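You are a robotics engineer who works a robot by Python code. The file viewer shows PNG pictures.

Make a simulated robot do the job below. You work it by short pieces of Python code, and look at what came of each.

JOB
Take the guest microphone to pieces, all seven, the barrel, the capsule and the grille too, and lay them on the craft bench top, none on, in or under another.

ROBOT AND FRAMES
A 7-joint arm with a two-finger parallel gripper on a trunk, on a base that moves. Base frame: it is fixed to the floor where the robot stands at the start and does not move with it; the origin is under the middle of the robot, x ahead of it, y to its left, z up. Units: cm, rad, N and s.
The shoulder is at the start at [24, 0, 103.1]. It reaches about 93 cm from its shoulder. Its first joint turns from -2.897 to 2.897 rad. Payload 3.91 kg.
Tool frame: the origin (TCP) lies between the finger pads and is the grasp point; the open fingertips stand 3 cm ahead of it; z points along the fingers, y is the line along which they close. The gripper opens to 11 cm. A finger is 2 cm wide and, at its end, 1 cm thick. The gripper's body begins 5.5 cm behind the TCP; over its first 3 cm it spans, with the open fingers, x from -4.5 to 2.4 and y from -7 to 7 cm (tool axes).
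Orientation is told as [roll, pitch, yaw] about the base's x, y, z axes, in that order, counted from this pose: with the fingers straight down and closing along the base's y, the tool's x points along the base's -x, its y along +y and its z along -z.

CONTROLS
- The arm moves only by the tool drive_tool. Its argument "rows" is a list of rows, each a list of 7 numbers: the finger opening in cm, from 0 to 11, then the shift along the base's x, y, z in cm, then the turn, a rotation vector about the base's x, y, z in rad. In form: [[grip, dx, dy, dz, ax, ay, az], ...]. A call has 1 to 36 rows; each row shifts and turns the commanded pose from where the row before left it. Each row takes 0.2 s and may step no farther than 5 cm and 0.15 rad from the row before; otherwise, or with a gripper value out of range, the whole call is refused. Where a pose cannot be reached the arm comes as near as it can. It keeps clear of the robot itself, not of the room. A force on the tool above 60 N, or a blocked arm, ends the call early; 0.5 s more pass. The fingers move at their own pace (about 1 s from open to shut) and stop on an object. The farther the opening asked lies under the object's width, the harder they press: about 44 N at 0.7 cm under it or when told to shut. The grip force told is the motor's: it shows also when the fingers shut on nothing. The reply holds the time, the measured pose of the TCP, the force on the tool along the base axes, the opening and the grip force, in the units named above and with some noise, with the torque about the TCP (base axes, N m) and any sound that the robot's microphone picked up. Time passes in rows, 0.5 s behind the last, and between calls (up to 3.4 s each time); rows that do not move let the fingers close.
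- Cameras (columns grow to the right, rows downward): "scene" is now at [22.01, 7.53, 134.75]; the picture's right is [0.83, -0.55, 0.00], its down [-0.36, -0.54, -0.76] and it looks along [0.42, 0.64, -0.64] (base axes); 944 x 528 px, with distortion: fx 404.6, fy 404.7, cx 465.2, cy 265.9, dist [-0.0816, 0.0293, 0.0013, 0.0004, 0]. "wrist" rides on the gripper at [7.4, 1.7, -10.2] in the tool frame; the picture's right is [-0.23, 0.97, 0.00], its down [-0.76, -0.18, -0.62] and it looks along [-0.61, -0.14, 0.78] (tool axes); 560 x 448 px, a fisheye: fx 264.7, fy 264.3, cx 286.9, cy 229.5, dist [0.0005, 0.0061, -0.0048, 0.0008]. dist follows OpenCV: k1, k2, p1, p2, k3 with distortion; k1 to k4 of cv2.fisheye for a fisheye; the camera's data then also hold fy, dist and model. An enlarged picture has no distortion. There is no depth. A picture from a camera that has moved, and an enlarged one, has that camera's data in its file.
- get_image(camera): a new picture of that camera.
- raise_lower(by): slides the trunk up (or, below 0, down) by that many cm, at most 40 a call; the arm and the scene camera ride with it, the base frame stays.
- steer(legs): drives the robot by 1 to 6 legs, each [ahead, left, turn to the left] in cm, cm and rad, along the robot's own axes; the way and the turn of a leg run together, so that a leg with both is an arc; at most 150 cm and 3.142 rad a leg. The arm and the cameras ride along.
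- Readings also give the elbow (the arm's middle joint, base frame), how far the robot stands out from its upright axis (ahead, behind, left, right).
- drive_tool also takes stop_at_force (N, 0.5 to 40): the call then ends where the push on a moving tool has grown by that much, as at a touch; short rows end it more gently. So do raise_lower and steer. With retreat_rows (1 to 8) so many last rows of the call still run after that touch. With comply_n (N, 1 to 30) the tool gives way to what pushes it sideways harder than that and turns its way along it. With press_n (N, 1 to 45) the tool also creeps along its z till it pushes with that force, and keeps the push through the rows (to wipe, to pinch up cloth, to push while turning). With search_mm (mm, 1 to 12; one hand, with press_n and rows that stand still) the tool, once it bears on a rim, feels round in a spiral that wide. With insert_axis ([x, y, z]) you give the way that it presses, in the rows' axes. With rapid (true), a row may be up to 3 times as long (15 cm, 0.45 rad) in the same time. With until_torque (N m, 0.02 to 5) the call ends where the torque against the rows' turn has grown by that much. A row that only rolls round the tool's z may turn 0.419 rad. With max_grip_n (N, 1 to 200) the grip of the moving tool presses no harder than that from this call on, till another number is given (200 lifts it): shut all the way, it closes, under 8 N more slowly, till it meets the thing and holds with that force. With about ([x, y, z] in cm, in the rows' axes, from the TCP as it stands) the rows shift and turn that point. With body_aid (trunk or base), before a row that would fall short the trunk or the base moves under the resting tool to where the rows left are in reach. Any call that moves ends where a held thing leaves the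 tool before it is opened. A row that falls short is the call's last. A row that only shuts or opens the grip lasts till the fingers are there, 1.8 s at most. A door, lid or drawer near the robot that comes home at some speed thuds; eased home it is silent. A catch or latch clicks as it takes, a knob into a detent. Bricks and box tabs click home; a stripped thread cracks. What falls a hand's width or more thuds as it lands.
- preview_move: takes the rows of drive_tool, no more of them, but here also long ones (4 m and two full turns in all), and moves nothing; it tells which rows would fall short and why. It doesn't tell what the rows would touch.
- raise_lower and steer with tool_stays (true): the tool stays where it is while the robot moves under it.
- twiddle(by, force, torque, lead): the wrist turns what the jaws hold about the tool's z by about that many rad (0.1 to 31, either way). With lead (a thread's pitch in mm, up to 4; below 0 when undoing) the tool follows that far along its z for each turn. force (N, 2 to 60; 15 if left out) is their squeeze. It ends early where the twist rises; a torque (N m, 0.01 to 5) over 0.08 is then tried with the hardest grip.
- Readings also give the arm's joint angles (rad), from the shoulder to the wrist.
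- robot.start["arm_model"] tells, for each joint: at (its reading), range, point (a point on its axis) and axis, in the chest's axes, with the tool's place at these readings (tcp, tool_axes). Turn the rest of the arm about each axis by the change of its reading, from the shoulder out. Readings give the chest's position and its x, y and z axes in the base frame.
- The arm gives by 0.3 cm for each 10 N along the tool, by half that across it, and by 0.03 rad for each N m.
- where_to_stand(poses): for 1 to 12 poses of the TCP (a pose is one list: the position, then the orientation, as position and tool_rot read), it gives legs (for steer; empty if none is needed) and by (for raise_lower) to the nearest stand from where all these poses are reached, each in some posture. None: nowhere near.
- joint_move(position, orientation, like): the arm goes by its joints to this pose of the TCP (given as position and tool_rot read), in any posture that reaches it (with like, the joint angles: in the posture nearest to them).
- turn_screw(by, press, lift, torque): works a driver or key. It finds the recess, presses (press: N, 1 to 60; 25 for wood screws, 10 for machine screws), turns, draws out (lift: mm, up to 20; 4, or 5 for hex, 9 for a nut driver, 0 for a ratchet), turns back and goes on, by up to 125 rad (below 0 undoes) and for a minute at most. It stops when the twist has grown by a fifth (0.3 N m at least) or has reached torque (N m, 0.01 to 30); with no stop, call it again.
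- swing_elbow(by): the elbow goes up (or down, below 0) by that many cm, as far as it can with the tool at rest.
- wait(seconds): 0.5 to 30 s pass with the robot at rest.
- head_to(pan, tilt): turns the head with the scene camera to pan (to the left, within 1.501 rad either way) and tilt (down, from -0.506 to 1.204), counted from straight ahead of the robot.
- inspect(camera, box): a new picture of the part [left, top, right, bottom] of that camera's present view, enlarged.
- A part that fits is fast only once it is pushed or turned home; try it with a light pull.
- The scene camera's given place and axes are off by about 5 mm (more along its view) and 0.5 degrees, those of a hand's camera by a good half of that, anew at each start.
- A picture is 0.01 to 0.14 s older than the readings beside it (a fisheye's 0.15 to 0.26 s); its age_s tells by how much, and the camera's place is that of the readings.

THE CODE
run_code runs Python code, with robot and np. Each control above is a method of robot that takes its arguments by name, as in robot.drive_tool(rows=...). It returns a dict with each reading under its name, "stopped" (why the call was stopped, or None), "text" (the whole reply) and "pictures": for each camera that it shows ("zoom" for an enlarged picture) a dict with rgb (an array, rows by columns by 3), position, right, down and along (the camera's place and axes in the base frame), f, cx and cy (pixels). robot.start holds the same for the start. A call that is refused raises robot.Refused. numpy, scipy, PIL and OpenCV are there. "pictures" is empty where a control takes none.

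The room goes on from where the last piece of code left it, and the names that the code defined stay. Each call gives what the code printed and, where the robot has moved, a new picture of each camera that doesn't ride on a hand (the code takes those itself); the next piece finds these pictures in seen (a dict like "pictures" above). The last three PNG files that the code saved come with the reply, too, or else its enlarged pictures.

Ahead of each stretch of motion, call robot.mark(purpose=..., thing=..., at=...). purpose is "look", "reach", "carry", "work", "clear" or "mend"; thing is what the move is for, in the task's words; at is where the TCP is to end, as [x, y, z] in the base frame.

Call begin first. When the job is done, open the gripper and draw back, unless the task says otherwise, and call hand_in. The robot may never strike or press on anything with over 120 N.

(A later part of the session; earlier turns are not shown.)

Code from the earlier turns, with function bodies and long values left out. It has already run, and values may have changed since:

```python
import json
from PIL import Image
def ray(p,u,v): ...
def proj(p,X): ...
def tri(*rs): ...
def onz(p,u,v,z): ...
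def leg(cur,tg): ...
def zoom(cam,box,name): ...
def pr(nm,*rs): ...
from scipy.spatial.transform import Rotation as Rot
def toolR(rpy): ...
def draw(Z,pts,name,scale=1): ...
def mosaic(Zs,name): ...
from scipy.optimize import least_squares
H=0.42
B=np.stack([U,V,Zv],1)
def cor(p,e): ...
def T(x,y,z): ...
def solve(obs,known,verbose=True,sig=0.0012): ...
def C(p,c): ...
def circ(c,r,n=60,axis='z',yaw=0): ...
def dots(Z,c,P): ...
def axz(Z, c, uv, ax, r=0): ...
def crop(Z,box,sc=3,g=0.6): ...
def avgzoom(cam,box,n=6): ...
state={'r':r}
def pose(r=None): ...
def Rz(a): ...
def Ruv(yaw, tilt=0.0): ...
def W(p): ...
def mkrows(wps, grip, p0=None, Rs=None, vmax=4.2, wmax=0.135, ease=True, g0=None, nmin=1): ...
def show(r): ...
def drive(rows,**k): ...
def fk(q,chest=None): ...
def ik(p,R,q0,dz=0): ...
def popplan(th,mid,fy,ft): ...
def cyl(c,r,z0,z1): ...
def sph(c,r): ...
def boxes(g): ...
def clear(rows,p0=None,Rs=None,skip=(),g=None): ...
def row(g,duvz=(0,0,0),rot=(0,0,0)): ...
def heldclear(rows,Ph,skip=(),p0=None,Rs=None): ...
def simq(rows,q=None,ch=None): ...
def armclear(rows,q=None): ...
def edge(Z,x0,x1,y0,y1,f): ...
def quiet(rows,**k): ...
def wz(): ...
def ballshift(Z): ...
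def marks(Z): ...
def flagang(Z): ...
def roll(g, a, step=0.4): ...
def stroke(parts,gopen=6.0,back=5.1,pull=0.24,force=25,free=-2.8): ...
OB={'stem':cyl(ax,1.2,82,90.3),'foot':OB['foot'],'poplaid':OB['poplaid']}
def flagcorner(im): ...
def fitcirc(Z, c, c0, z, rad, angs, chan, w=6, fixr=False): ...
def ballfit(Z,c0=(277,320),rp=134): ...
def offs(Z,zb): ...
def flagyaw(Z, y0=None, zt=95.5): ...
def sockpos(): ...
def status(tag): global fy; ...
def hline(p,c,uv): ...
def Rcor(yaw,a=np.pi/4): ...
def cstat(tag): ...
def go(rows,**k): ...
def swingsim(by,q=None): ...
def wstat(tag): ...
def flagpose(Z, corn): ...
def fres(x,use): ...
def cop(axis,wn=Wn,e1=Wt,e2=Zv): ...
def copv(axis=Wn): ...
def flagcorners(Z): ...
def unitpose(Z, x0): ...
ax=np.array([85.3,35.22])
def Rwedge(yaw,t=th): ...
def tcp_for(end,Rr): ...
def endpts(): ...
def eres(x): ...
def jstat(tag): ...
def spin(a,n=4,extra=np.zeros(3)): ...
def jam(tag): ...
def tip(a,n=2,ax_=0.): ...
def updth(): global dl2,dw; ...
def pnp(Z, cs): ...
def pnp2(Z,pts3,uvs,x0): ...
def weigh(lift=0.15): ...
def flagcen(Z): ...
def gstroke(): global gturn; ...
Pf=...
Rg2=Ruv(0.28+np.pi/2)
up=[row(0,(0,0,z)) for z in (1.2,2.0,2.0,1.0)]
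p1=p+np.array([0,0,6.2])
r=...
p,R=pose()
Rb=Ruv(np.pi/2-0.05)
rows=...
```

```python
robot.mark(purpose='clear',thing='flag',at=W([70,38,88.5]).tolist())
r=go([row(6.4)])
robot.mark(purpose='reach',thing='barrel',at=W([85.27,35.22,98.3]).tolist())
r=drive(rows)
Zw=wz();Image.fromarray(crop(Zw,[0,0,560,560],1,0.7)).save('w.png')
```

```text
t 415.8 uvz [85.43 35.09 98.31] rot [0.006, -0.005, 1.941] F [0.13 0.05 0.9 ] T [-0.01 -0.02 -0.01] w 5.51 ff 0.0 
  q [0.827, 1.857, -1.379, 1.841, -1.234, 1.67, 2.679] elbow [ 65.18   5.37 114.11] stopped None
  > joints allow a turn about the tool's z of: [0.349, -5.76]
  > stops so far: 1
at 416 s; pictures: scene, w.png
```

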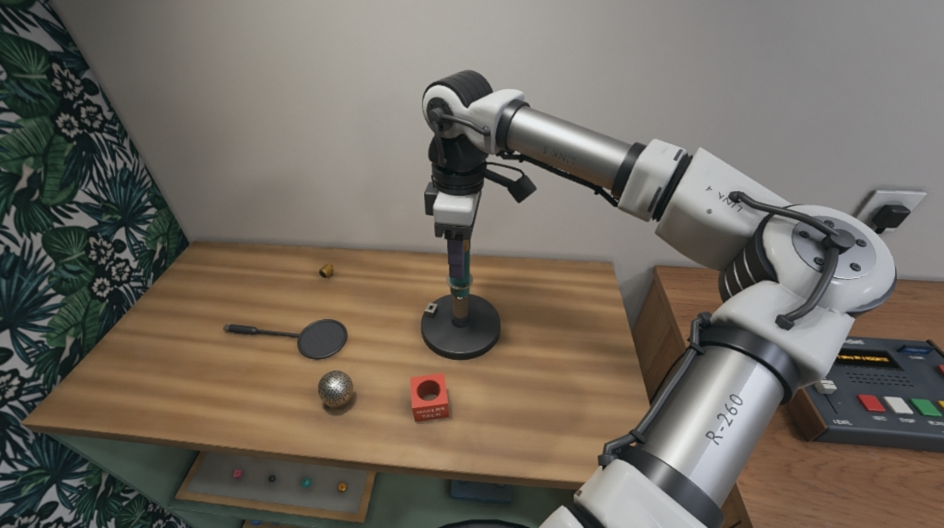

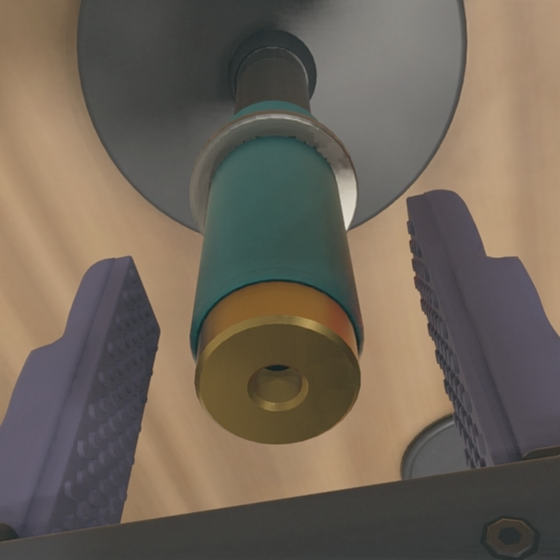

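```python
p,R=pose()
c=fitcirc(Zw,'w',[85.3,35.2],99.3,1.4,np.radians(np.r_[np.arange(-30,215,8)]),lambda im:im[...,0]-im[...,2],w=9)
print(c,'tcp',p@B, 'hole',onz(C(Zw,'w'),278,383,99.35)@B)
d=np.r_[c[0]-(p@B)[:2],0];print(d)
```

```text
(array([85.31, 35.01]), np.float64(1.3553590148470127), 0.023299437109881766) tcp [85.43 35.09 98.31] hole [85.28 34.97 99.35]
[-0.12 -0.09  0.  ]
at 416 s; pictures: none, as the robot has not moved
```

```python
rw=row(3.9,(-0.12,-0.03,0));rw[4:]=[-0.005,0.004,0]
r=quiet([rw,row(0),row(0)],max_grip_n=20)
robot.mark(purpose='work',thing='barrel, unscrew from the stem',at=W([85.3,35.1,98.5]).tolist())
if 2.9<r['gripper_width']<3.4:
    r=quiet([row(0,(0,0,0.1))]+roll(0,5.45)+[row(0)]*2,until_torque=0.4)
    print(r['joint angles'],np.array(r['position'])@B)
    wgt=weigh(0.25)
```

```text
yaw 1.94 z 98.31 F [2.66 0.56 0.  ] Tz -0.01 w 3.16 ff 17.4 None []
yaw 1.112 z 98.43 F [-0.07 -0.41 -0.5 ] Tz 0.0 w 3.16 ff 16.2 None []
[0.81, 1.784, -1.323, 1.841, -1.288, 1.747, -2.747] [85.33 35.14 98.43]
weight 1.92 z 98.65 []
at 423 s; pictures: scene
```

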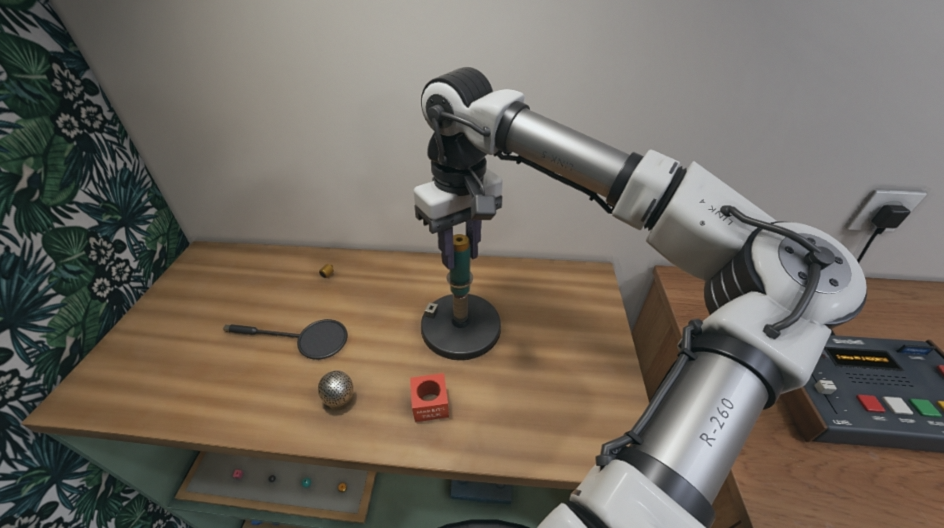

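```python
OB.pop('barrel');p,R=pose()
q0=simq(mkrows([(W([85.3,35.2,89.8]),R)],0))[-1];print(q0)
p0=W([85.3,35.2,89.8]);y0=0.69
def slant_path(u,v,ph,th_,zt,mid):
    # yaw falls clockwise from y0 to pi+ph-2pi while the tilt grows
    yf=np.pi+ph-2*np.pi
    return [(W([85.3,35.2,93]),Ruv(y0-0.15)),(W(mid[0]),Ruv(y0+(yf-y0)*0.4)),(W(mid[1]),Ruv(y0+(yf-y0)*0.75,-th_*0.4)),(W([u,v,zt]),Ruv(yf,-th_))]
st=OB.pop('stem')
for (u,v,ph,mid) in [(90,17,0.1,[[86,29,96],[88,21,94]]),(92,18,-0.1,[[86,29,96],[89,21,94]]),(92,47,-0.2,[[87,40,96],[90,45,94]]),(92,46,0.0,[[87,40,96],[90,45,94]]),(91,80,0.2,[[86,50,98],[89,70,96]])]:
    rows=mkrows(slant_path(u,v,ph,1.15,84.5,mid),0,p0=p0,Rs=R)
    print('---',u,v,ph,len(rows));clear(rows,p0=p0,Rs=R,g=2.4);armclear(rows,q=q0)
OB['stem']=st
s=seen['scene']
print('desk',[onz(C(s,'s'),*q,82)@B for q in [(656,266),(700,410),(745,527),(943,280)]])
print('bench',[onz(C(s,'s'),*q,80)@B for q in [(612,262),(669,488),(24,425),(190,242)]])
```

```text
[ 0.82  1.68 -1.46  1.91 -1.42  1.64 -2.73]
--- 90 17 0.1 32
{'bench': (2.4, 'f2', 31), 'foot': (5.2, 'body', 31), 'block': (4.4, 'f1', 0)}
arm axis {'bench': (7.5, 31)} end q [ 1.62  1.13 -1.7   2.29 -2.71  0.82  0.79] elbow [41.22 -3.95 87.48]
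--- 92 18 -0.1 34
{'bench': (2.4, 'f2', 33), 'wall': (7.9, 'cam', 23), 'foot': (2.4, 'body', 33), 'block': (4.4, 'f1', 0)}
arm axis {'bench': (9.4, 33)} end q [-2.86  2.16 -2.57  2.57  2.86  2.01 -3.  ] elbow [  8.41  35.38 120.93]
--- 92 47 -0.2 34
{'bench': (2.4, 'f2', 33), 'wall': (6.8, 'cam', 23), 'foot': (1.1, 'body', 33), 'poplaid': (3.0, 'body2', 33), 'block': (1.2, 'body', 33), 'grillelaid': (2.7, 'wrist', 33), 'flaglaid': (5.0, 'wrist', 33)}
arm axis {'bench': (12.9, 33), 'foot': (15.7, 33), 'poplaid': (13.7, 33), 'grillelaid': (8.3, 33), 'flaglaid': (12.4, 33)} end q [ 0.39  1.74 -1.97  2.09 -2.68  1.65  2.09] elbow [ 73.47  17.98 108.06]
--- 92 46 0.0 33
{'bench': (2.4, 'f2', 32), 'wall': (7.1, 'cam', 22), 'foot': (0.7, 'body', 32), 'poplaid': (3.2, 'body2', 32), 'block': (0.0, 'body', 31), 'grillelaid': (2.5, 'wrist', 32), 'flaglaid': (3.2, 'wrist', 32)}
arm axis {'bench': (12.9, 32), 'foot': (14.0, 32), 'poplaid': (15.8, 32), 'grillelaid': (9.6, 32), 'flaglaid': (10.2, 32)} end q [ 0.57  1.65 -1.91  2.18 -2.86  1.48  1.88] elbow [ 71.34  11.99 104.77]
--- 91 80 0.2 32
{'bench': (2.4, 'f2', 31), 'foot': (5.4, 'f2', 0), 'poplaid': (3.1, 'body2', 31), 'block': (4.4, 'f1', 0)}
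arm axis {'bench': (12.9, 31), 'poplaid': (14.3, 31)} end q [-0.35  1.76 -2.09  1.42 -2.51  1.28  1.97] elbow [ 71.64  43.72 108.41]
desk [array([103.1 ,  -2.03,  82.  ]), array([71.71, -1.18, 82.  ]), array([56.72, -1.99, 82.  ]), array([105.04, -59.03,  82.  ])]
bench [array([105.76,   5.88,  80.  ]), array([61.17,  5.12, 80.  ]), array([59.1 , 98.17, 80.  ]), array([103.07, 100.27,  80.  ])]
at 423 s; pictures: none, as the robot has not moved
```

```python
Pb=np.vstack([np.c_[r_*np.cos(np.arange(12)*np.pi/6),r_*np.sin(np.arange(12)*np.pi/6),np.full(12,z_)] for r_,z_ in[(1.6,0),(1.6,4),(2.1,6.5),(1.6,8.9)]])
pu=p@B
rows=[row(0,(0,0,0.5)),row(0,(0,0,0.8))]+mkrows([(W([pu[0]-0.4,pu[1]-1.2,101.0]),Ruv(y0-0.25)),(W([82,27,100]),Ruv(y0-0.9)),(W([79.3,21.5,94.5]),Ruv(y0-1.45)),(W([79,21,89.7]),Ruv(y0-1.8))],0,p0=p+[0,0,1.3],Rs=R,wmax=0.145)
print(len(rows));clear(rows,g=3.2);heldclear(rows[3:],Pb,p0=p+np.array(rows[:3])[:,1:4].sum(0),Rs=R);armclear(rows)
robot.mark(purpose='carry',thing='barrel',at=W([79,21,88.95]).tolist())
r=drive(rows)
if r['stopped'] is None: r=drive([row(0,(0,0,-0.2))]*6,stop_at_force=3)
```

```text
17
{'bench': (6.7, 'f1', 16), 'foot': (7.6, 'f1', 16), 'stem': (5.7, 'f1', 0)}
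held {'bench': (0.8, 13), 'foot': (6.6, 13), 'stem': (1.4, 0)}
arm axis {} end q [ 1.27  1.84 -1.52  2.13 -1.32  1.47 -1.18] elbow [ 52.72  -3.61 112.87]
t 426.6 uvz [78.95 21.   89.79] rot [0.001, -0.002, -0.689] F [ 0.58  1.05 -1.6 ] T [-0.02 -0.01  0.02] w 3.16 ff 16.5 
  q [1.272, 1.836, -1.518, 2.131, -1.319, 1.475, -1.18] elbow [ 52.93  -3.79 112.9 ] stopped None
  > joints allow a turn about the tool's z of: [2.094, -1.745]
  > stops so far: 1
t 428.2 uvz [79.12 20.94 89.21] rot [-0.001, -0.002, -0.688] F [-1.03 -0.09 -0.4 ] T [0.01 0.03 0.06] w 3.16 ff 16.1 
  q [1.272, 1.827, -1.532, 2.135, -1.333, 1.468, -1.178] elbow [ 52.72  -3.76 112.69] stopped stopped in row 6: the force on the tool changed by as much as was asked; the commanded pose now lies on the row's line, as far along as the tool got
  > joints allow a turn about the tool's z of: [2.269, -1.745]
  > stops so far: 1
  > stopped in row 6: the force on the tool changed by as much as was asked; the commanded pose now lies on the row's line, as far along as the tool got
at 428 s; pictures: scene
```

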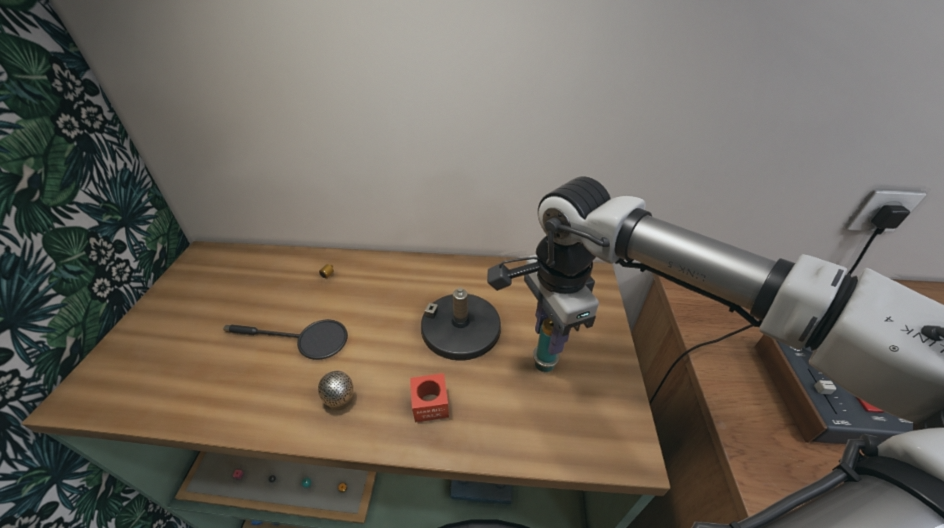

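```python
p,R=pose();yb=y0-1.8
OB['barrellaid']=cyl([79.05,21],1.7,80,90.2)
rows=mkrows([(W([79.05,21,93.8]),Ruv(yb-0.1)),(W([81.5,27,95.5]),Ruv(yb-0.9)),(W([85.0,34.6,94.0]),Ruv(yb-1.6)),(W([85.3,35.2,89.7]),Ruv(yb-2.0))],lambda s:5.0 if s<0.6 else 4.2,wmax=0.145)
print(len(rows));clear(rows);armclear(rows)
robot.mark(purpose='clear',thing='barrel',at=W([79.05,21,93.8]).tolist())
r=go([row(3.8),row(5.0)])
robot.mark(purpose='reach',thing='stem',at=W([85.3,35.2,89.7]).tolist())
r=drive(rows)
Zw=wz();Image.fromarray(crop(Zw,[0,0,560,560],1,0.7)).save('w.png')
```

```text
17
{'bench': (6.7, 'f1', 0), 'wall': (7.8, 'cam', 13), 'foot': (4.8, 'f2', 16), 'block': (3.4, 'f2', 16), 'stem': (0.6, 'f2', 13), 'barrellaid': (0.8, 'f2', 1)}
arm axis {} end q [ 0.79  2.14 -1.81  1.93 -1.08  1.18  0.94] elbow [ 63.25   9.17 122.14]
t 433.2 uvz [85.08 35.33 89.64] rot [-0.001, -0.008, -2.697] F [ 0.43  0.47 -0.3 ] T [ 0.01 -0.02 -0.02] w 4.26 ff 0.0 
  q [0.827, 1.874, -1.604, 1.92, -1.288, 1.442, 1.04] elbow [ 64.99   5.18 114.02] stopped None
  > joints allow a turn about the tool's z of: [2.094, -4.014]
  > stops so far: 1
at 433 s; pictures: scene, w.png
```

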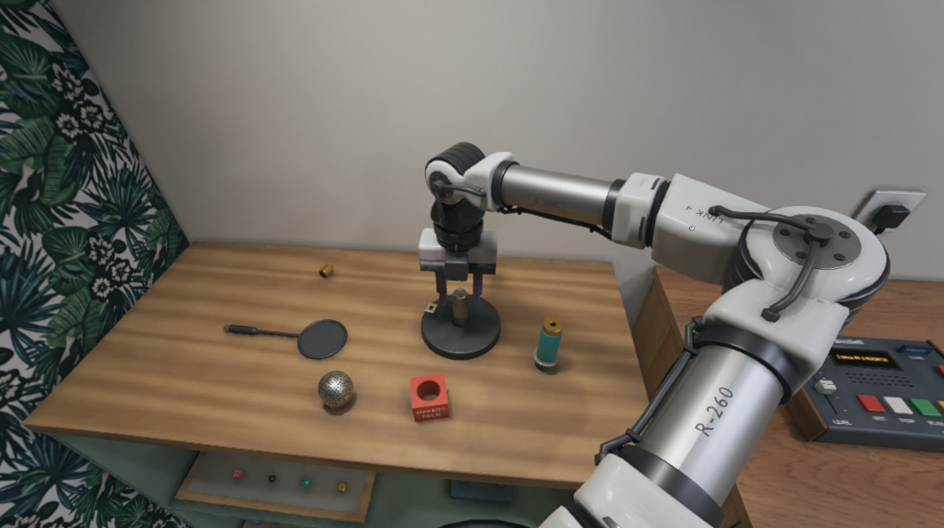

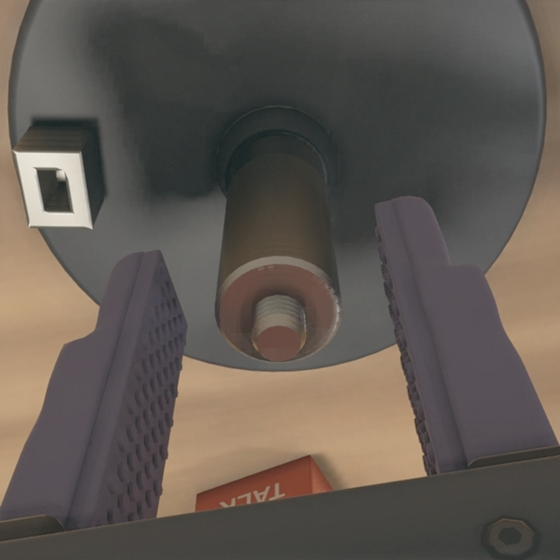

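```python
p,R=pose();Zc=C(Zw,'w')
pts=np.array([onz(Zc,*q,88.9)@B for q in [(216,312),(341,308),(276,256),(282,362),(232,273),(323,272),(232,347),(326,346)]])
so=least_squares(lambda x:np.linalg.norm(pts[:,:2]-x[:2],axis=1)-x[2],[85.3,35.2,1.2]);print(so.x,so.fun)
print('stud',onz(Zc,279,342,90.05)@B,onz(Zc,279,342,89.9)@B,'tcp',p@B)
print('boss',fitcirc(Zw,'w',[85.3,35.2],82.0,1.55,np.radians(np.arange(-100,100,8)),lambda im:im.sum(2),w=8,fixr=True))
Image.fromarray(dots(Zw,'w',np.vstack([circ([85.2,35.25,z],1.2,40) for z in (83,88.9)]))).save('w.png')
```

```text
[85.28 35.29  1.15] [-0.02 -0.01  0.01 -0.02  0.01 -0.    0.02  0.02]
stud [85.44 35.25 90.05] [85.33 35.27 89.9 ] tcp [85.08 35.33 89.64]
boss (array([85.16, 35.34]), 1.55, 0.07007982895169135)
at 433 s; pictures: w.png
```

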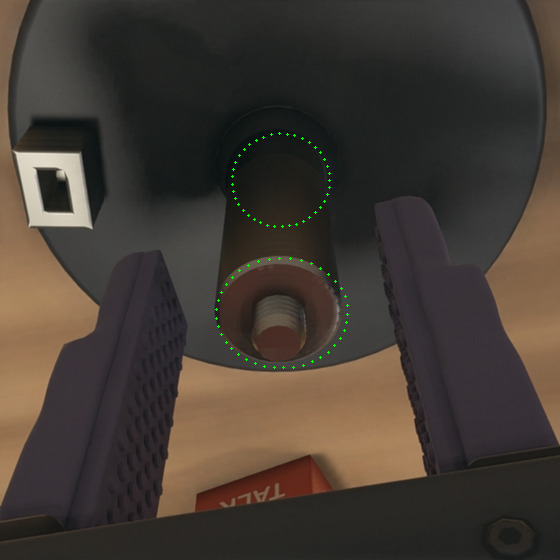

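```python
ys=state['r']['tool_rot'][2]-H
dR=Rot.from_matrix(Ruv(ys)@R.T).as_rotvec()*0.6
rw=row(3.1,(0.15,-0.05,0));rw[4:]=[float(x) for x in dR]
Z0=avgzoom('scene',[400,275,520,365],2)
r=quiet([rw,row(0),row(0)],max_grip_n=40)
robot.mark(purpose='work',thing='stem, unscrew from the foot',at=W([85.25,35.27,90.2]).tolist())
r=quiet([row(0,(0,0,0),(0,0,a)) for a in (0.05,0.08,0.08)]+[row(0)]*2,until_torque=0.8)
Z1=avgzoom('scene',[400,275,520,365],2)
Image.fromarray(np.hstack([crop(Z0,[0,0,Z0['rgb'].shape[1],Z0['rgb'].shape[0]],1,0.7),crop(Z1,[0,0,Z1['rgb'].shape[1],Z1['rgb'].shape[0]],1,0.7)])).save('z.png')
print(r['ft_torque'])
```

```text
yaw -2.694 z 89.6 F [-0.37 -0.82 -0.6 ] Tz -0.02 w 2.27 ff 44.1 None []
yaw -2.487 z 89.6 F [-2.7   0.33  0.1 ] Tz -0.17 w 2.27 ff 44.0 None []
[0.04, -0.02, -0.17]
at 435 s; pictures: scene, z.png
```

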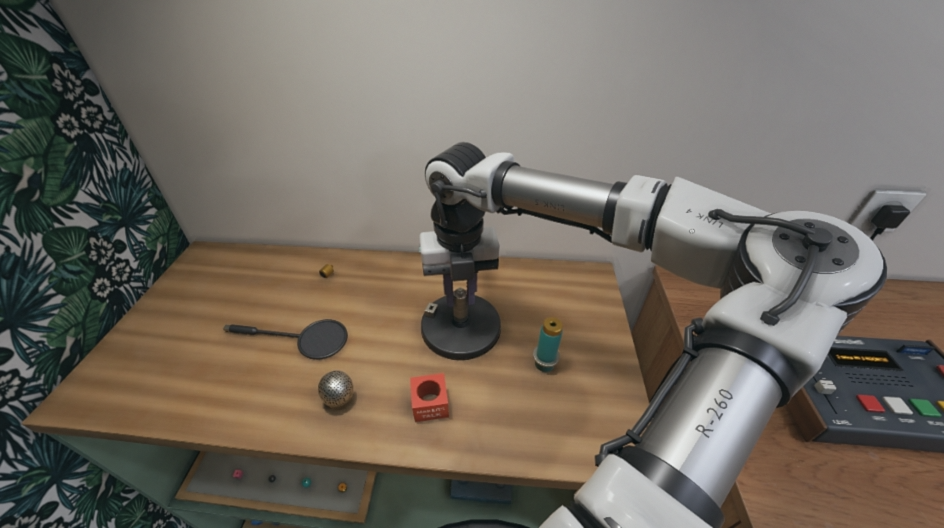

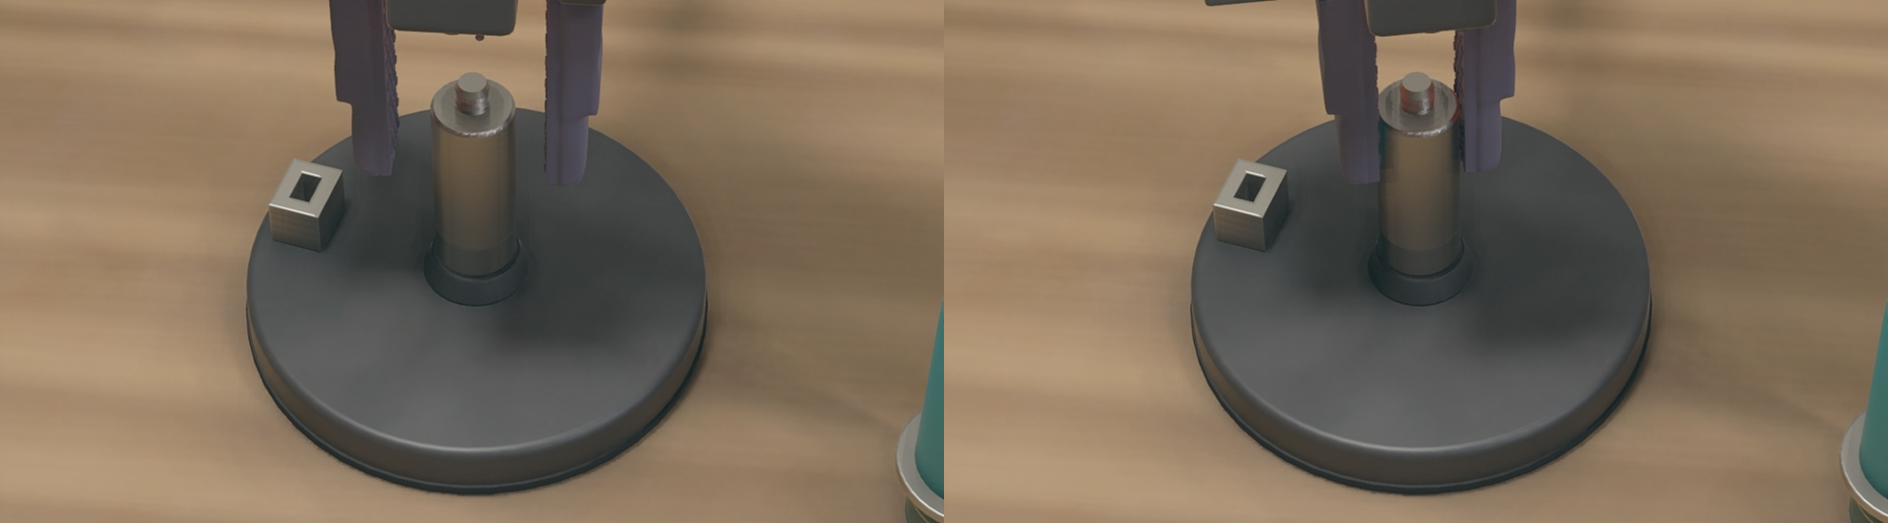

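```python
r=quiet([row(0,(-0.05,0,0.07))]+roll(0,3.6)+[row(0)]*2,until_torque=0.6)
print(r['joint angles'],np.array(r['position'])@B,[l for l in r['text'].split('\n') if l.startswith('mean')])
turned=3.81
Z1=avgzoom('scene',[400,275,520,365],2);Image.fromarray(crop(Z1,[0,0,Z1['rgb'].shape[1],Z1['rgb'].shape[0]],1,0.7)).save('z.png')
```

```text
yaw 1.118 z 89.71 F [-1.09 -0.72 -0.1 ] Tz 0.01 w 2.27 ff 43.8 None []
[0.817, 1.635, -1.442, 1.92, -1.464, 1.67, -2.728] [85.3  35.16 89.71] ['mean force: [-0.37, 0.43, 0.09]']
at 438 s; pictures: scene, z.png
```

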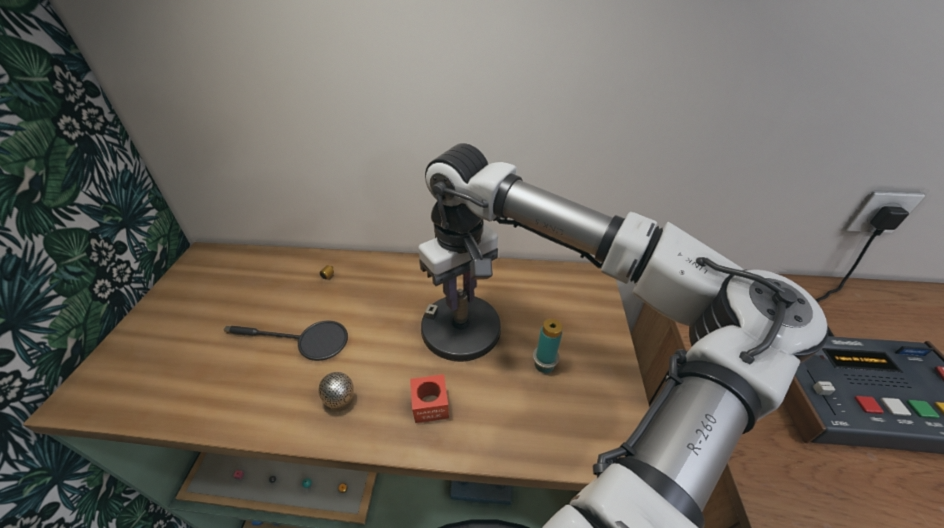

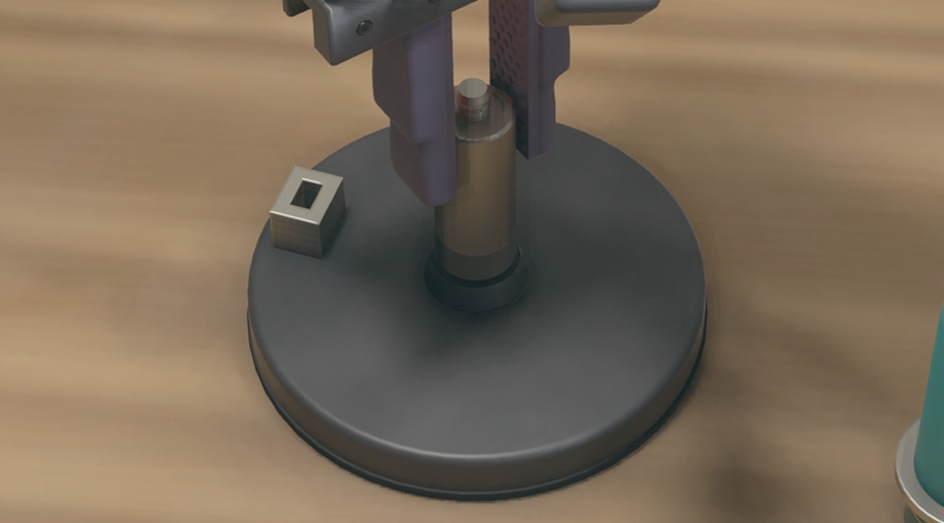

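```python
def meanF(r):
    m=[l for l in r['text'].split('\n') if l.startswith('mean force')]
    return np.array(json.loads(m[0].split(':')[1]))@B if m else np.array(r['contact_force'])@B
def stroke(a=5.4,pre=0.2,back=0.):
    rr=roll(3.4,-a);rr[0][3]=-back
    r=go([row(3.4)]+rr+[row(0)],max_grip_n=20)
    print('  regrip q7',r['joint angles'][6],'w',r['gripper_width'],'z',r['position'][2],'F',np.array(r['contact_force'])@B,r['stopped'])
    if not 2.1<r['gripper_width']<2.5: return None
    r=quiet([row(0,(0,0,0.02*a+pre))]+roll(0,a)+[row(0)]*2,until_torque=0.5)
    print('  q',r['joint angles'],'elbow',np.array(r['elbow'])@B,'tcp',np.array(r['position'])@B,'meanF',meanF(r));return r
print(np.array(state['r']['elbow'])@B,state['r']['chest position'])
r=stroke();turned+=5.4
```

```text
[ 66.42   4.86 106.49] [15.09, 37.89, 103.57]
  regrip q7 2.62 w 2.29 z 89.79 F [ 0.86  0.71 -1.  ] None
yaw 1.119 z 89.7 F [-1.11 -0.27 -6.3 ] Tz -0.06 w 2.29 ff 17.2 None []
  q [0.81, 1.609, -1.4, 1.916, -1.475, 1.717, -2.724] elbow [ 66.57   4.91 104.92] tcp [85.26 35.3  89.7 ] meanF [-2.18 -0.46 -5.71]
at 447 s; pictures: scene
```

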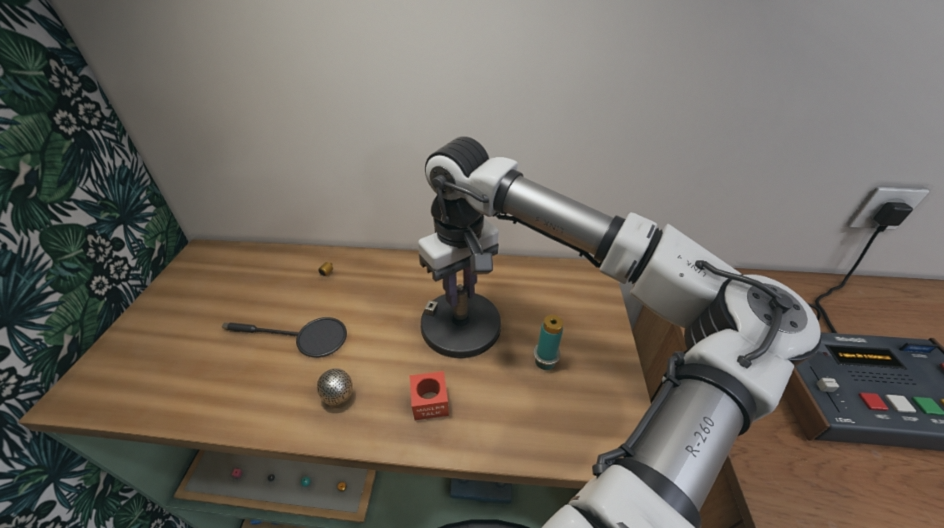

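```python
back=0.2
for k in range(3):
    r=stroke(pre=0.17,back=back);back=0.17
    if r is None or r['stopped']: break
    turned+=5.4;print('turned',turned)
    if meanF(r)[2]>-3.0 or (np.array(r['elbow'])@B)[2]<99: break
Z1=avgzoom('scene',[400,275,520,365],2);Image.fromarray(crop(Z1,[0,0,Z1['rgb'].shape[1],Z1['rgb'].shape[0]],1,0.7)).save('z.png')
```

```text
Traceback (most recent call last):
  File "code134", line 4, in <module>
    r=stroke(pre=0.17,back=back);back=0.17
  File "code133", line 7, in stroke
    r=go([row(3.4)]+rr+[row(0)],max_grip_n=20)
  File "code67", line 5, in go
    def go(rows,**k): state['r']=robot.drive_tool(rows=rows,**k);return state['r']
                                 ~~~~~~~~~~~~~~~~^^^^^^^^^^^^^^^
Refused: row 2 steps farther than a row can; nothing moved
at 447 s; pictures: scene
```

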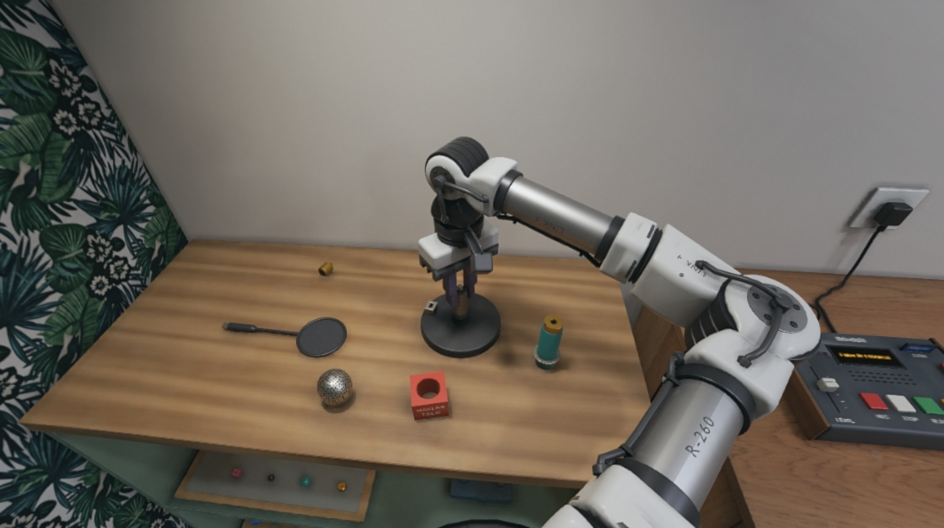

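```python
def stroke(a=5.4,pre=0.2,back=0.):
    r=go([row(3.4),row(3.4,(0,0,-back),(0,0,-0.12))]+roll(3.4,-a+0.12)+[row(0)],max_grip_n=20)
    print('  regrip q7',r['joint angles'][6],'w',r['gripper_width'],'z',r['position'][2],'F',np.array(r['contact_force'])@B,r['stopped'])
    if not 2.1<r['gripper_width']<2.5: return None
    r=quiet([row(0,(0,0,0.02*a+pre))]+roll(0,a)+[row(0)]*2,until_torque=0.5)
    print('  q',r['joint angles'],'elbow',np.array(r['elbow'])@B,'tcp',np.array(r['position'])@B,'meanF',meanF(r));return r
back=0.2
for k in range(3):
    r=stroke(pre=0.17,back=back);back=0.17
    if r is None or r['stopped']: break
    turned+=5.4;print('turned',turned)
    if meanF(r)[2]>-3.0 or (np.array(r['elbow'])@B)[2]<99: break
Z1=avgzoom('scene',[400,275,520,365],2);Image.fromarray(crop(Z1,[0,0,Z1['rgb'].shape[1],Z1['rgb'].shape[0]],1,0.7)).save('z.png')
```

```text
regrip q7 2.621 w 2.29 z 89.73 F [ 0.18 -0.08  1.1 ] None
yaw 1.123 z 90.02 F [ 2.73  0.97 -3.6 ] Tz 0.0 w 2.29 ff 16.6 None []
  q [0.806, 1.599, -1.381, 1.915, -1.478, 1.737, -2.724] elbow [ 66.72   5.14 104.1 ] tcp [85.2  35.32 90.02] meanF [ 3.07  0.32 -3.15]
turned 14.610000000000001
  regrip q7 2.611 w 2.29 z 90.03 F [ 0.32 -0.25 -0.1 ] None
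yaw 1.121 z 90.1 F [-0.75 -0.21 -2.7 ] Tz 0.01 w 2.29 ff 17.5 None []
  q [0.812, 1.637, -1.412, 1.911, -1.452, 1.698, -2.728] elbow [ 66.53   4.92 105.66] tcp [85.29 35.17 90.1 ] meanF [-0.39 -0.01 -2.53]
turned 20.01
at 466 s; pictures: scene, z.png
```

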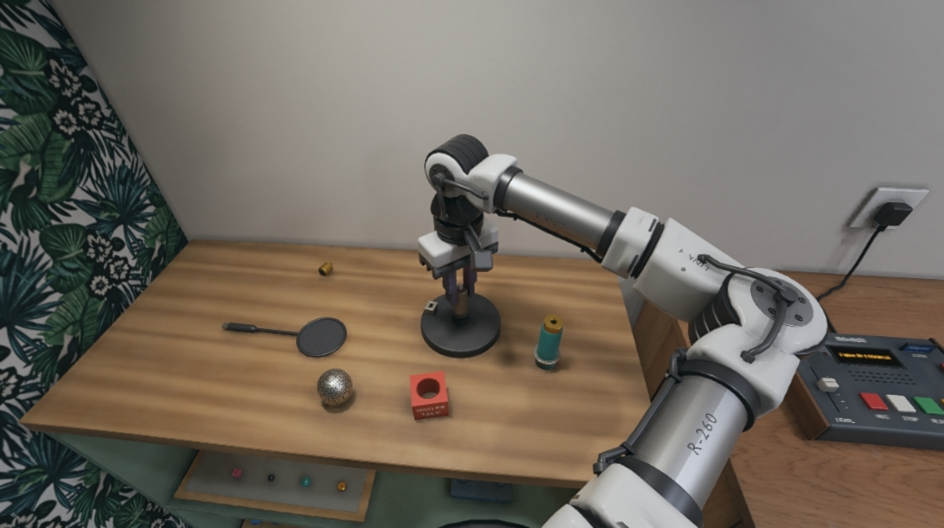

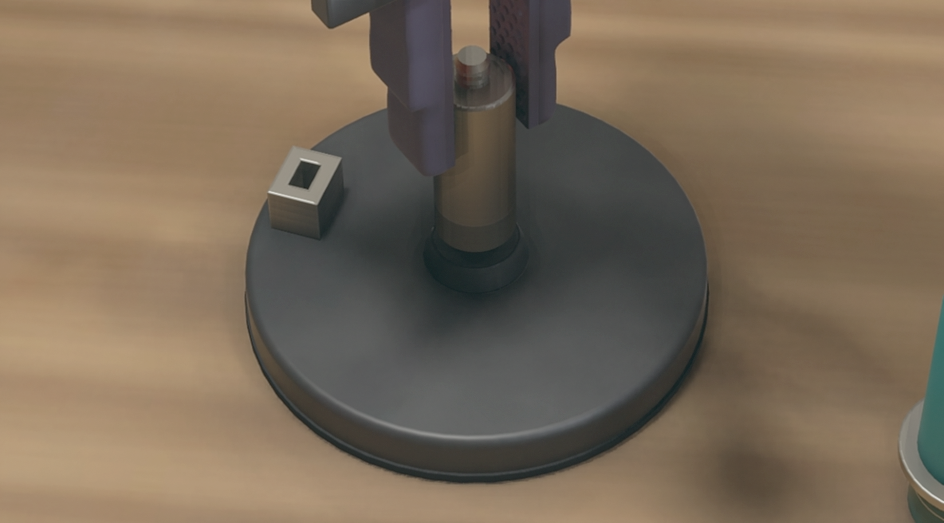

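```python
r=quiet([row(0,(0,0,0.1))]*2+[row(0)]*3,stop_at_force=7);print(meanF(r))
```

```text
yaw 1.119 z 90.1 F [ 2.05  0.18 -7.4 ] Tz 0.05 w 2.29 ff 17.1 None []
[ 2.72  0.45 -7.43]
at 467 s; pictures: scene
```

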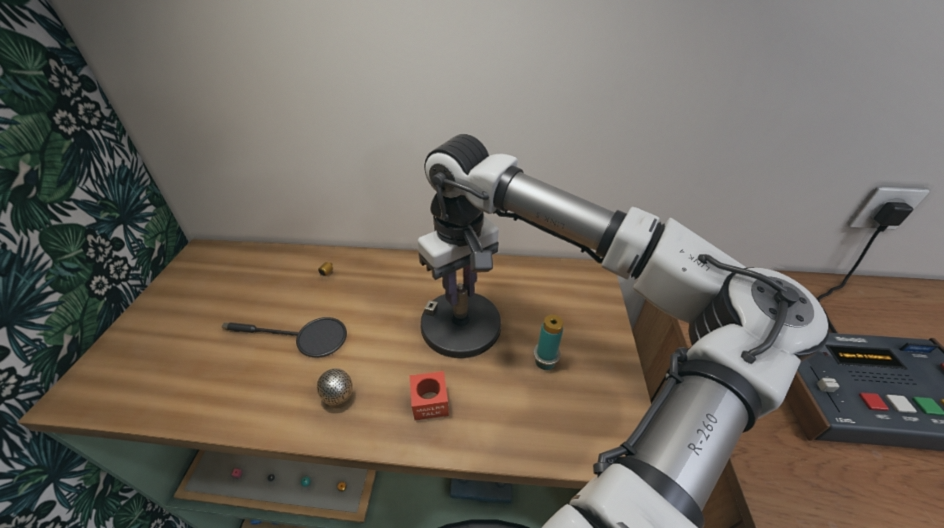

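```python
r=stroke(a=5.5,pre=0.25,back=0.37);turned+=5.5
Z1=avgzoom('scene',[400,275,520,365],2);Image.fromarray(crop(Z1,[0,0,Z1['rgb'].shape[1],Z1['rgb'].shape[0]],1,0.7)).save('z.png')
```

```text
regrip q7 2.712 w 2.29 z 90.18 F [ 0.5  -0.11  0.8 ] None
yaw 1.119 z 90.49 F [ 0.48 -0.65 -0.8 ] Tz -0.01 w 2.29 ff 16.6 None []
  q [0.813, 1.623, -1.403, 1.915, -1.463, 1.707, -2.726] elbow [ 66.61   4.83 105.33] tcp [85.36 35.18 90.49] meanF [-0.04  0.11 -0.64]
at 477 s; pictures: scene, z.png
```

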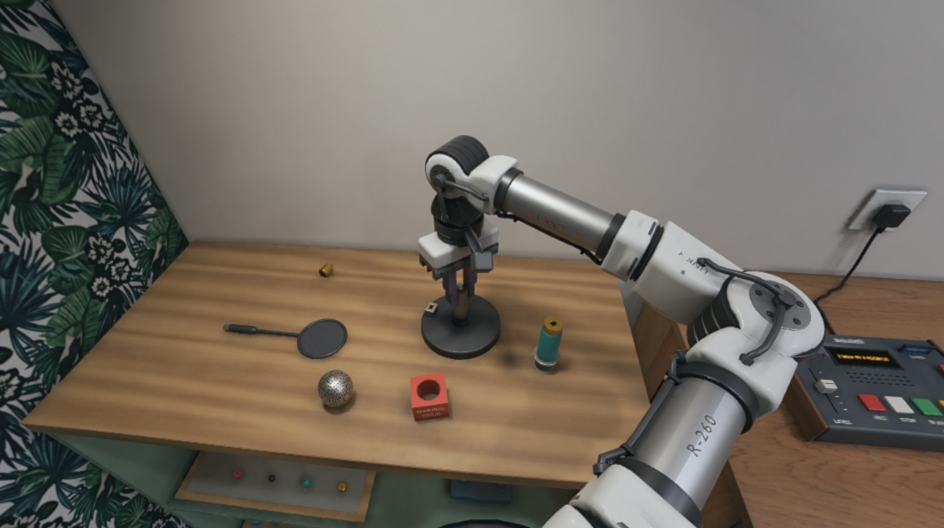

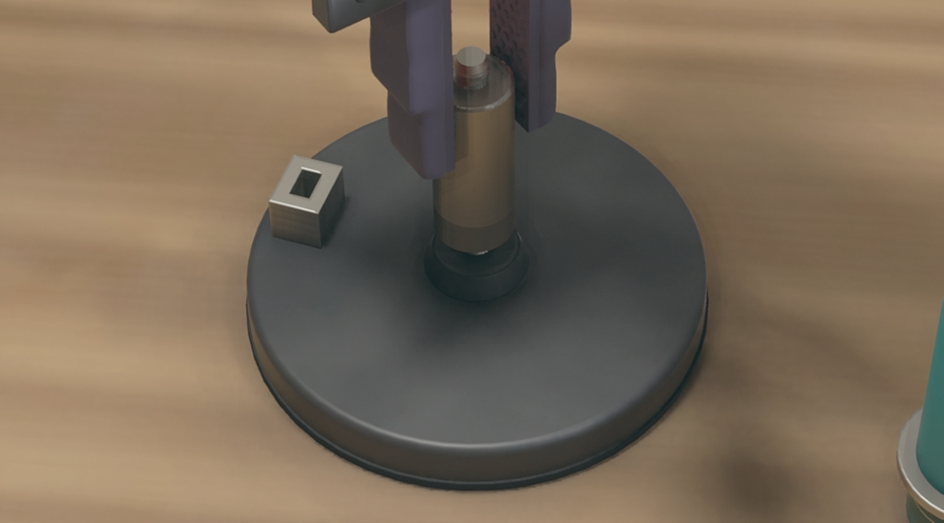

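```python
robot.mark(purpose='carry',thing='stem',at=W([85.3,35.2,93.3]).tolist())
r=drive([row(0,(0,0,z)) for z in (0.4,0.9,1.0,0.5)],stop_at_force=6)
Z1=avgzoom('scene',[410,265,510,345],4);Image.fromarray(crop(Z1,[0,0,Z1['rgb'].shape[1],Z1['rgb'].shape[0]],1,0.6)).save('z.png')
Zw=wz();Image.fromarray(crop(Zw,[0,0,560,560],1,0.6)).save('w.png')
```

```text
t 478.8 uvz [85.27 35.18 93.3 ] rot [0.004, -0.002, 1.117] F [-0.02  0.45 -0.4 ] T [-0.01  0.02  0.  ] w 2.29 ff 16.7 
  q [0.808, 1.66, -1.358, 1.897, -1.414, 1.74, -2.726] elbow [ 66.72   4.93 107.05] stopped None
  > joints allow a turn about the tool's z of: [5.76, -0.175]
  > stops so far: 1
at 479 s; pictures: scene, z.png, w.png
```

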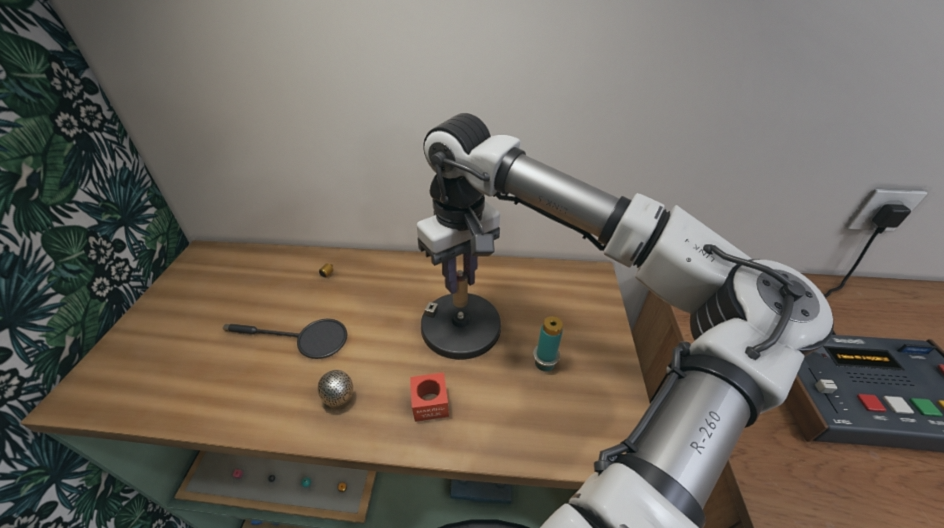

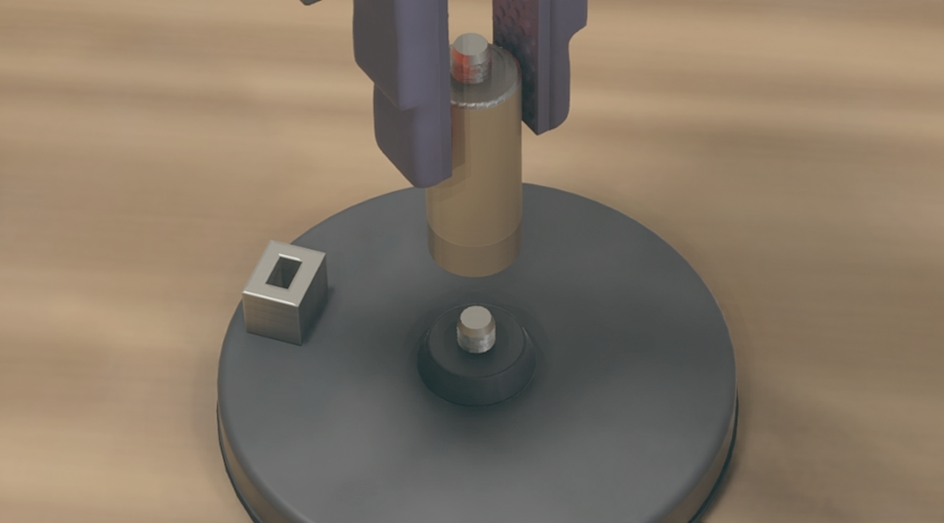

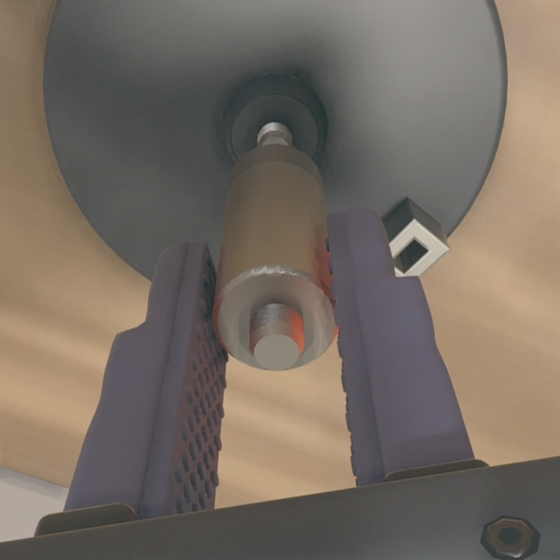

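```python
p,R=pose();ys=state['r']['tool_rot'][2]-H
OB.pop('stem',None);OB['stud']=cyl(ax,0.5,83,84.1)
Ps=np.vstack([np.c_[1.2*np.cos(np.arange(12)*np.pi/6),1.2*np.sin(np.arange(12)*np.pi/6),np.full(12,z_)] for z_ in (0.7,3,6.8)])
rows=mkrows([(W([88,43,94.3]),Ruv(ys-0.3)),(W([90.7,49.3,91.5]),Ruv(ys-0.55)),(W([91,50,87.7]),Ruv(ys-0.6))],0,vmax=3.0)
print(len(rows));clear(rows,g=2.3);heldclear(rows,Ps);armclear(rows)
robot.mark(purpose='carry',thing='stem',at=W([91,50,86.9]).tolist())
r=drive(rows)
if r['stopped'] is None: r=drive([row(0,(0,0,-0.2))]*7,stop_at_force=2.5)
Z1=avgzoom('scene',[330,220,490,340],2);Image.fromarray(Z1['rgb']).save('z.png')
```

```text
9
{'bench': (4.7, 'f1', 8), 'wall': (7.5, 'wrist', 8), 'foot': (7.0, 'f2', 8), 'block': (7.2, 'f1', 0), 'stud': (6.3, 'f1', 0)}
held {'bench': (0.9, 8), 'foot': (5.1, 1), 'block': (3.7, 1), 'stud': (2.5, 0)}
arm axis {} end q [ 0.38  1.65 -1.52  1.55 -1.49  1.62 -2.07] elbow [ 73.89  18.39 106.19]
t 481.1 uvz [91.01 50.03 87.43] rot [-0.005, 0.001, 0.521] F [-0.12 -0.27 -0.5 ] T [ 0.01 -0.02  0.01] w 2.29 ff 17.0 
  q [0.382, 1.655, -1.529, 1.552, -1.489, 1.618, -2.072] elbow [ 73.72  18.33 106.2 ] stopped None
  > joints allow a turn about the tool's z of: [5.236, -0.873]
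  > stops so far: 1
t 482.8 uvz [90.88 50.   86.97] rot [-0.004, 0.003, 0.525] F [0.58 1.05 0.8 ] T [-0.01  0.    0.  ] w 2.29 ff 17.0 
  q [0.384, 1.646, -1.538, 1.555, -1.496, 1.609, -2.07] elbow [ 73.94  18.23 106.07] stopped stopped in row 6: the force on the tool changed by as much as was asked; the commanded pose now lies on the row's line, as far along as the tool got
  > joints allow a turn about the tool's z of: [5.061, -0.873]
  > stops so far: 1
  > stopped in row 6: the force on the tool changed by as much as was asked; the commanded pose now lies on the row's line, as far along as the tool got
at 483 s; pictures: scene, z.png
```

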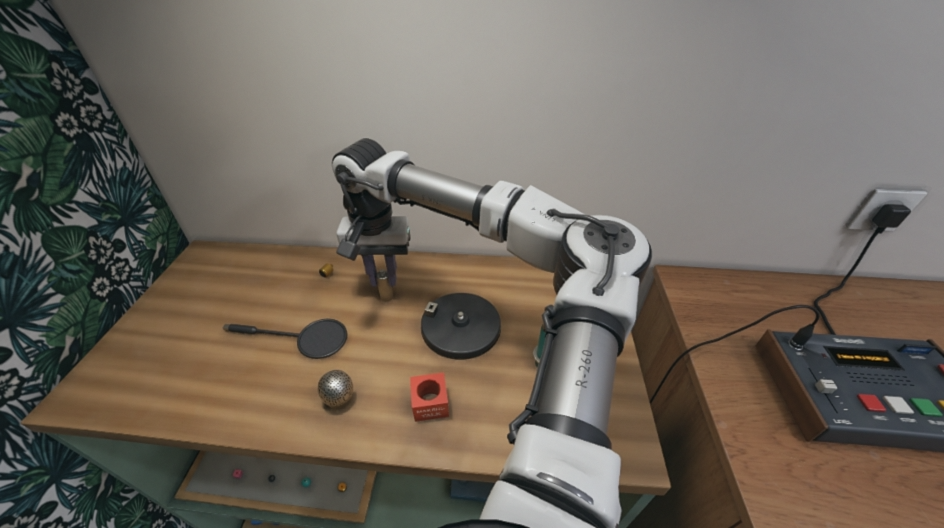

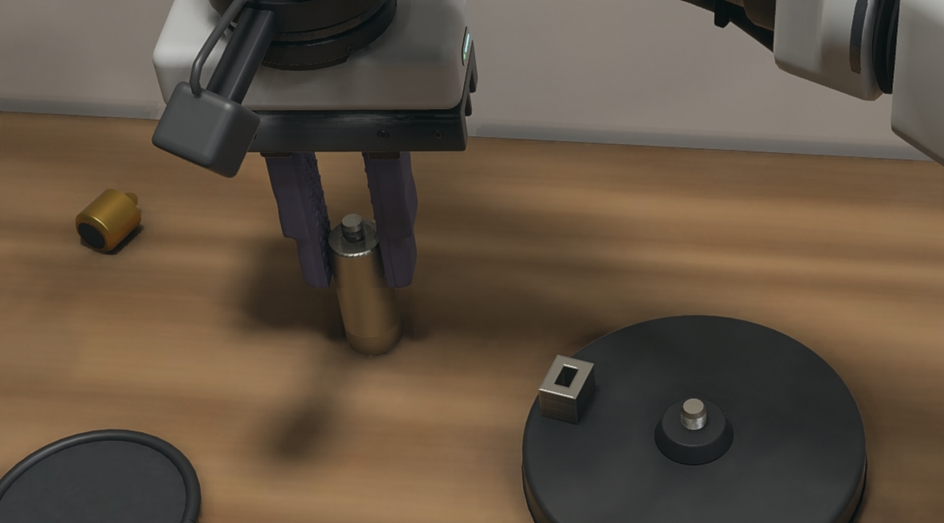

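```python
p,R=pose();pu=p@B;ys=state['r']['tool_rot'][2]-H
OB['stemlaid']=cyl([90.9,50],1.2,80,87.2)
rows=mkrows([(W([pu[0],pu[1],93.5]),R),(W([86,45,104]),R),(W([78,37,111]),R)],lambda s:min(8,4.2+8*s),vmax=3.6)
clear(rows);armclear(rows)
robot.mark(purpose='clear',thing='stem',at=W([78,37,111]).tolist())
r=drive([row(3.0),row(4.2)]+rows)
Za=avgzoom('scene',[200,225,600,450],3);Image.fromarray(Za['rgb']).save('z.png')
w=robot.get_image(camera='wrist')['pictures']['wrist'];Image.fromarray(w['rgb']).save('w.png')
```

```text
{'bench': (4.3, 'f1', 0), 'wall': (7.5, 'wrist', 0), 'foot': (5.8, 'f2', 0), 'poplaid': (7.6, 'f1', 0), 'block': (6.1, 'f2', 0), 'stemlaid': (1.2, 'f1', 0)}
arm axis {} end q [ 0.79  1.91 -1.04  1.85 -1.06  1.95 -1.99] elbow [ 64.85   6.94 116.88]
t 486.7 uvz [ 78.1   37.16 111.08] rot [-0.002, -0.002, 0.515] F [-0.27  0.12 -0.5 ] T [ 0.01 -0.01  0.  ] w 7.94 ff 0.0 
  q [0.82, 1.955, -1.068, 1.854, -1.037, 1.902, -2.011] elbow [ 63.77   6.71 117.98] stopped None
  > joints allow a turn about the tool's z of: [5.061, -1.047]
  > stops so far: 1
at 487 s; pictures: scene, z.png, w.png
```

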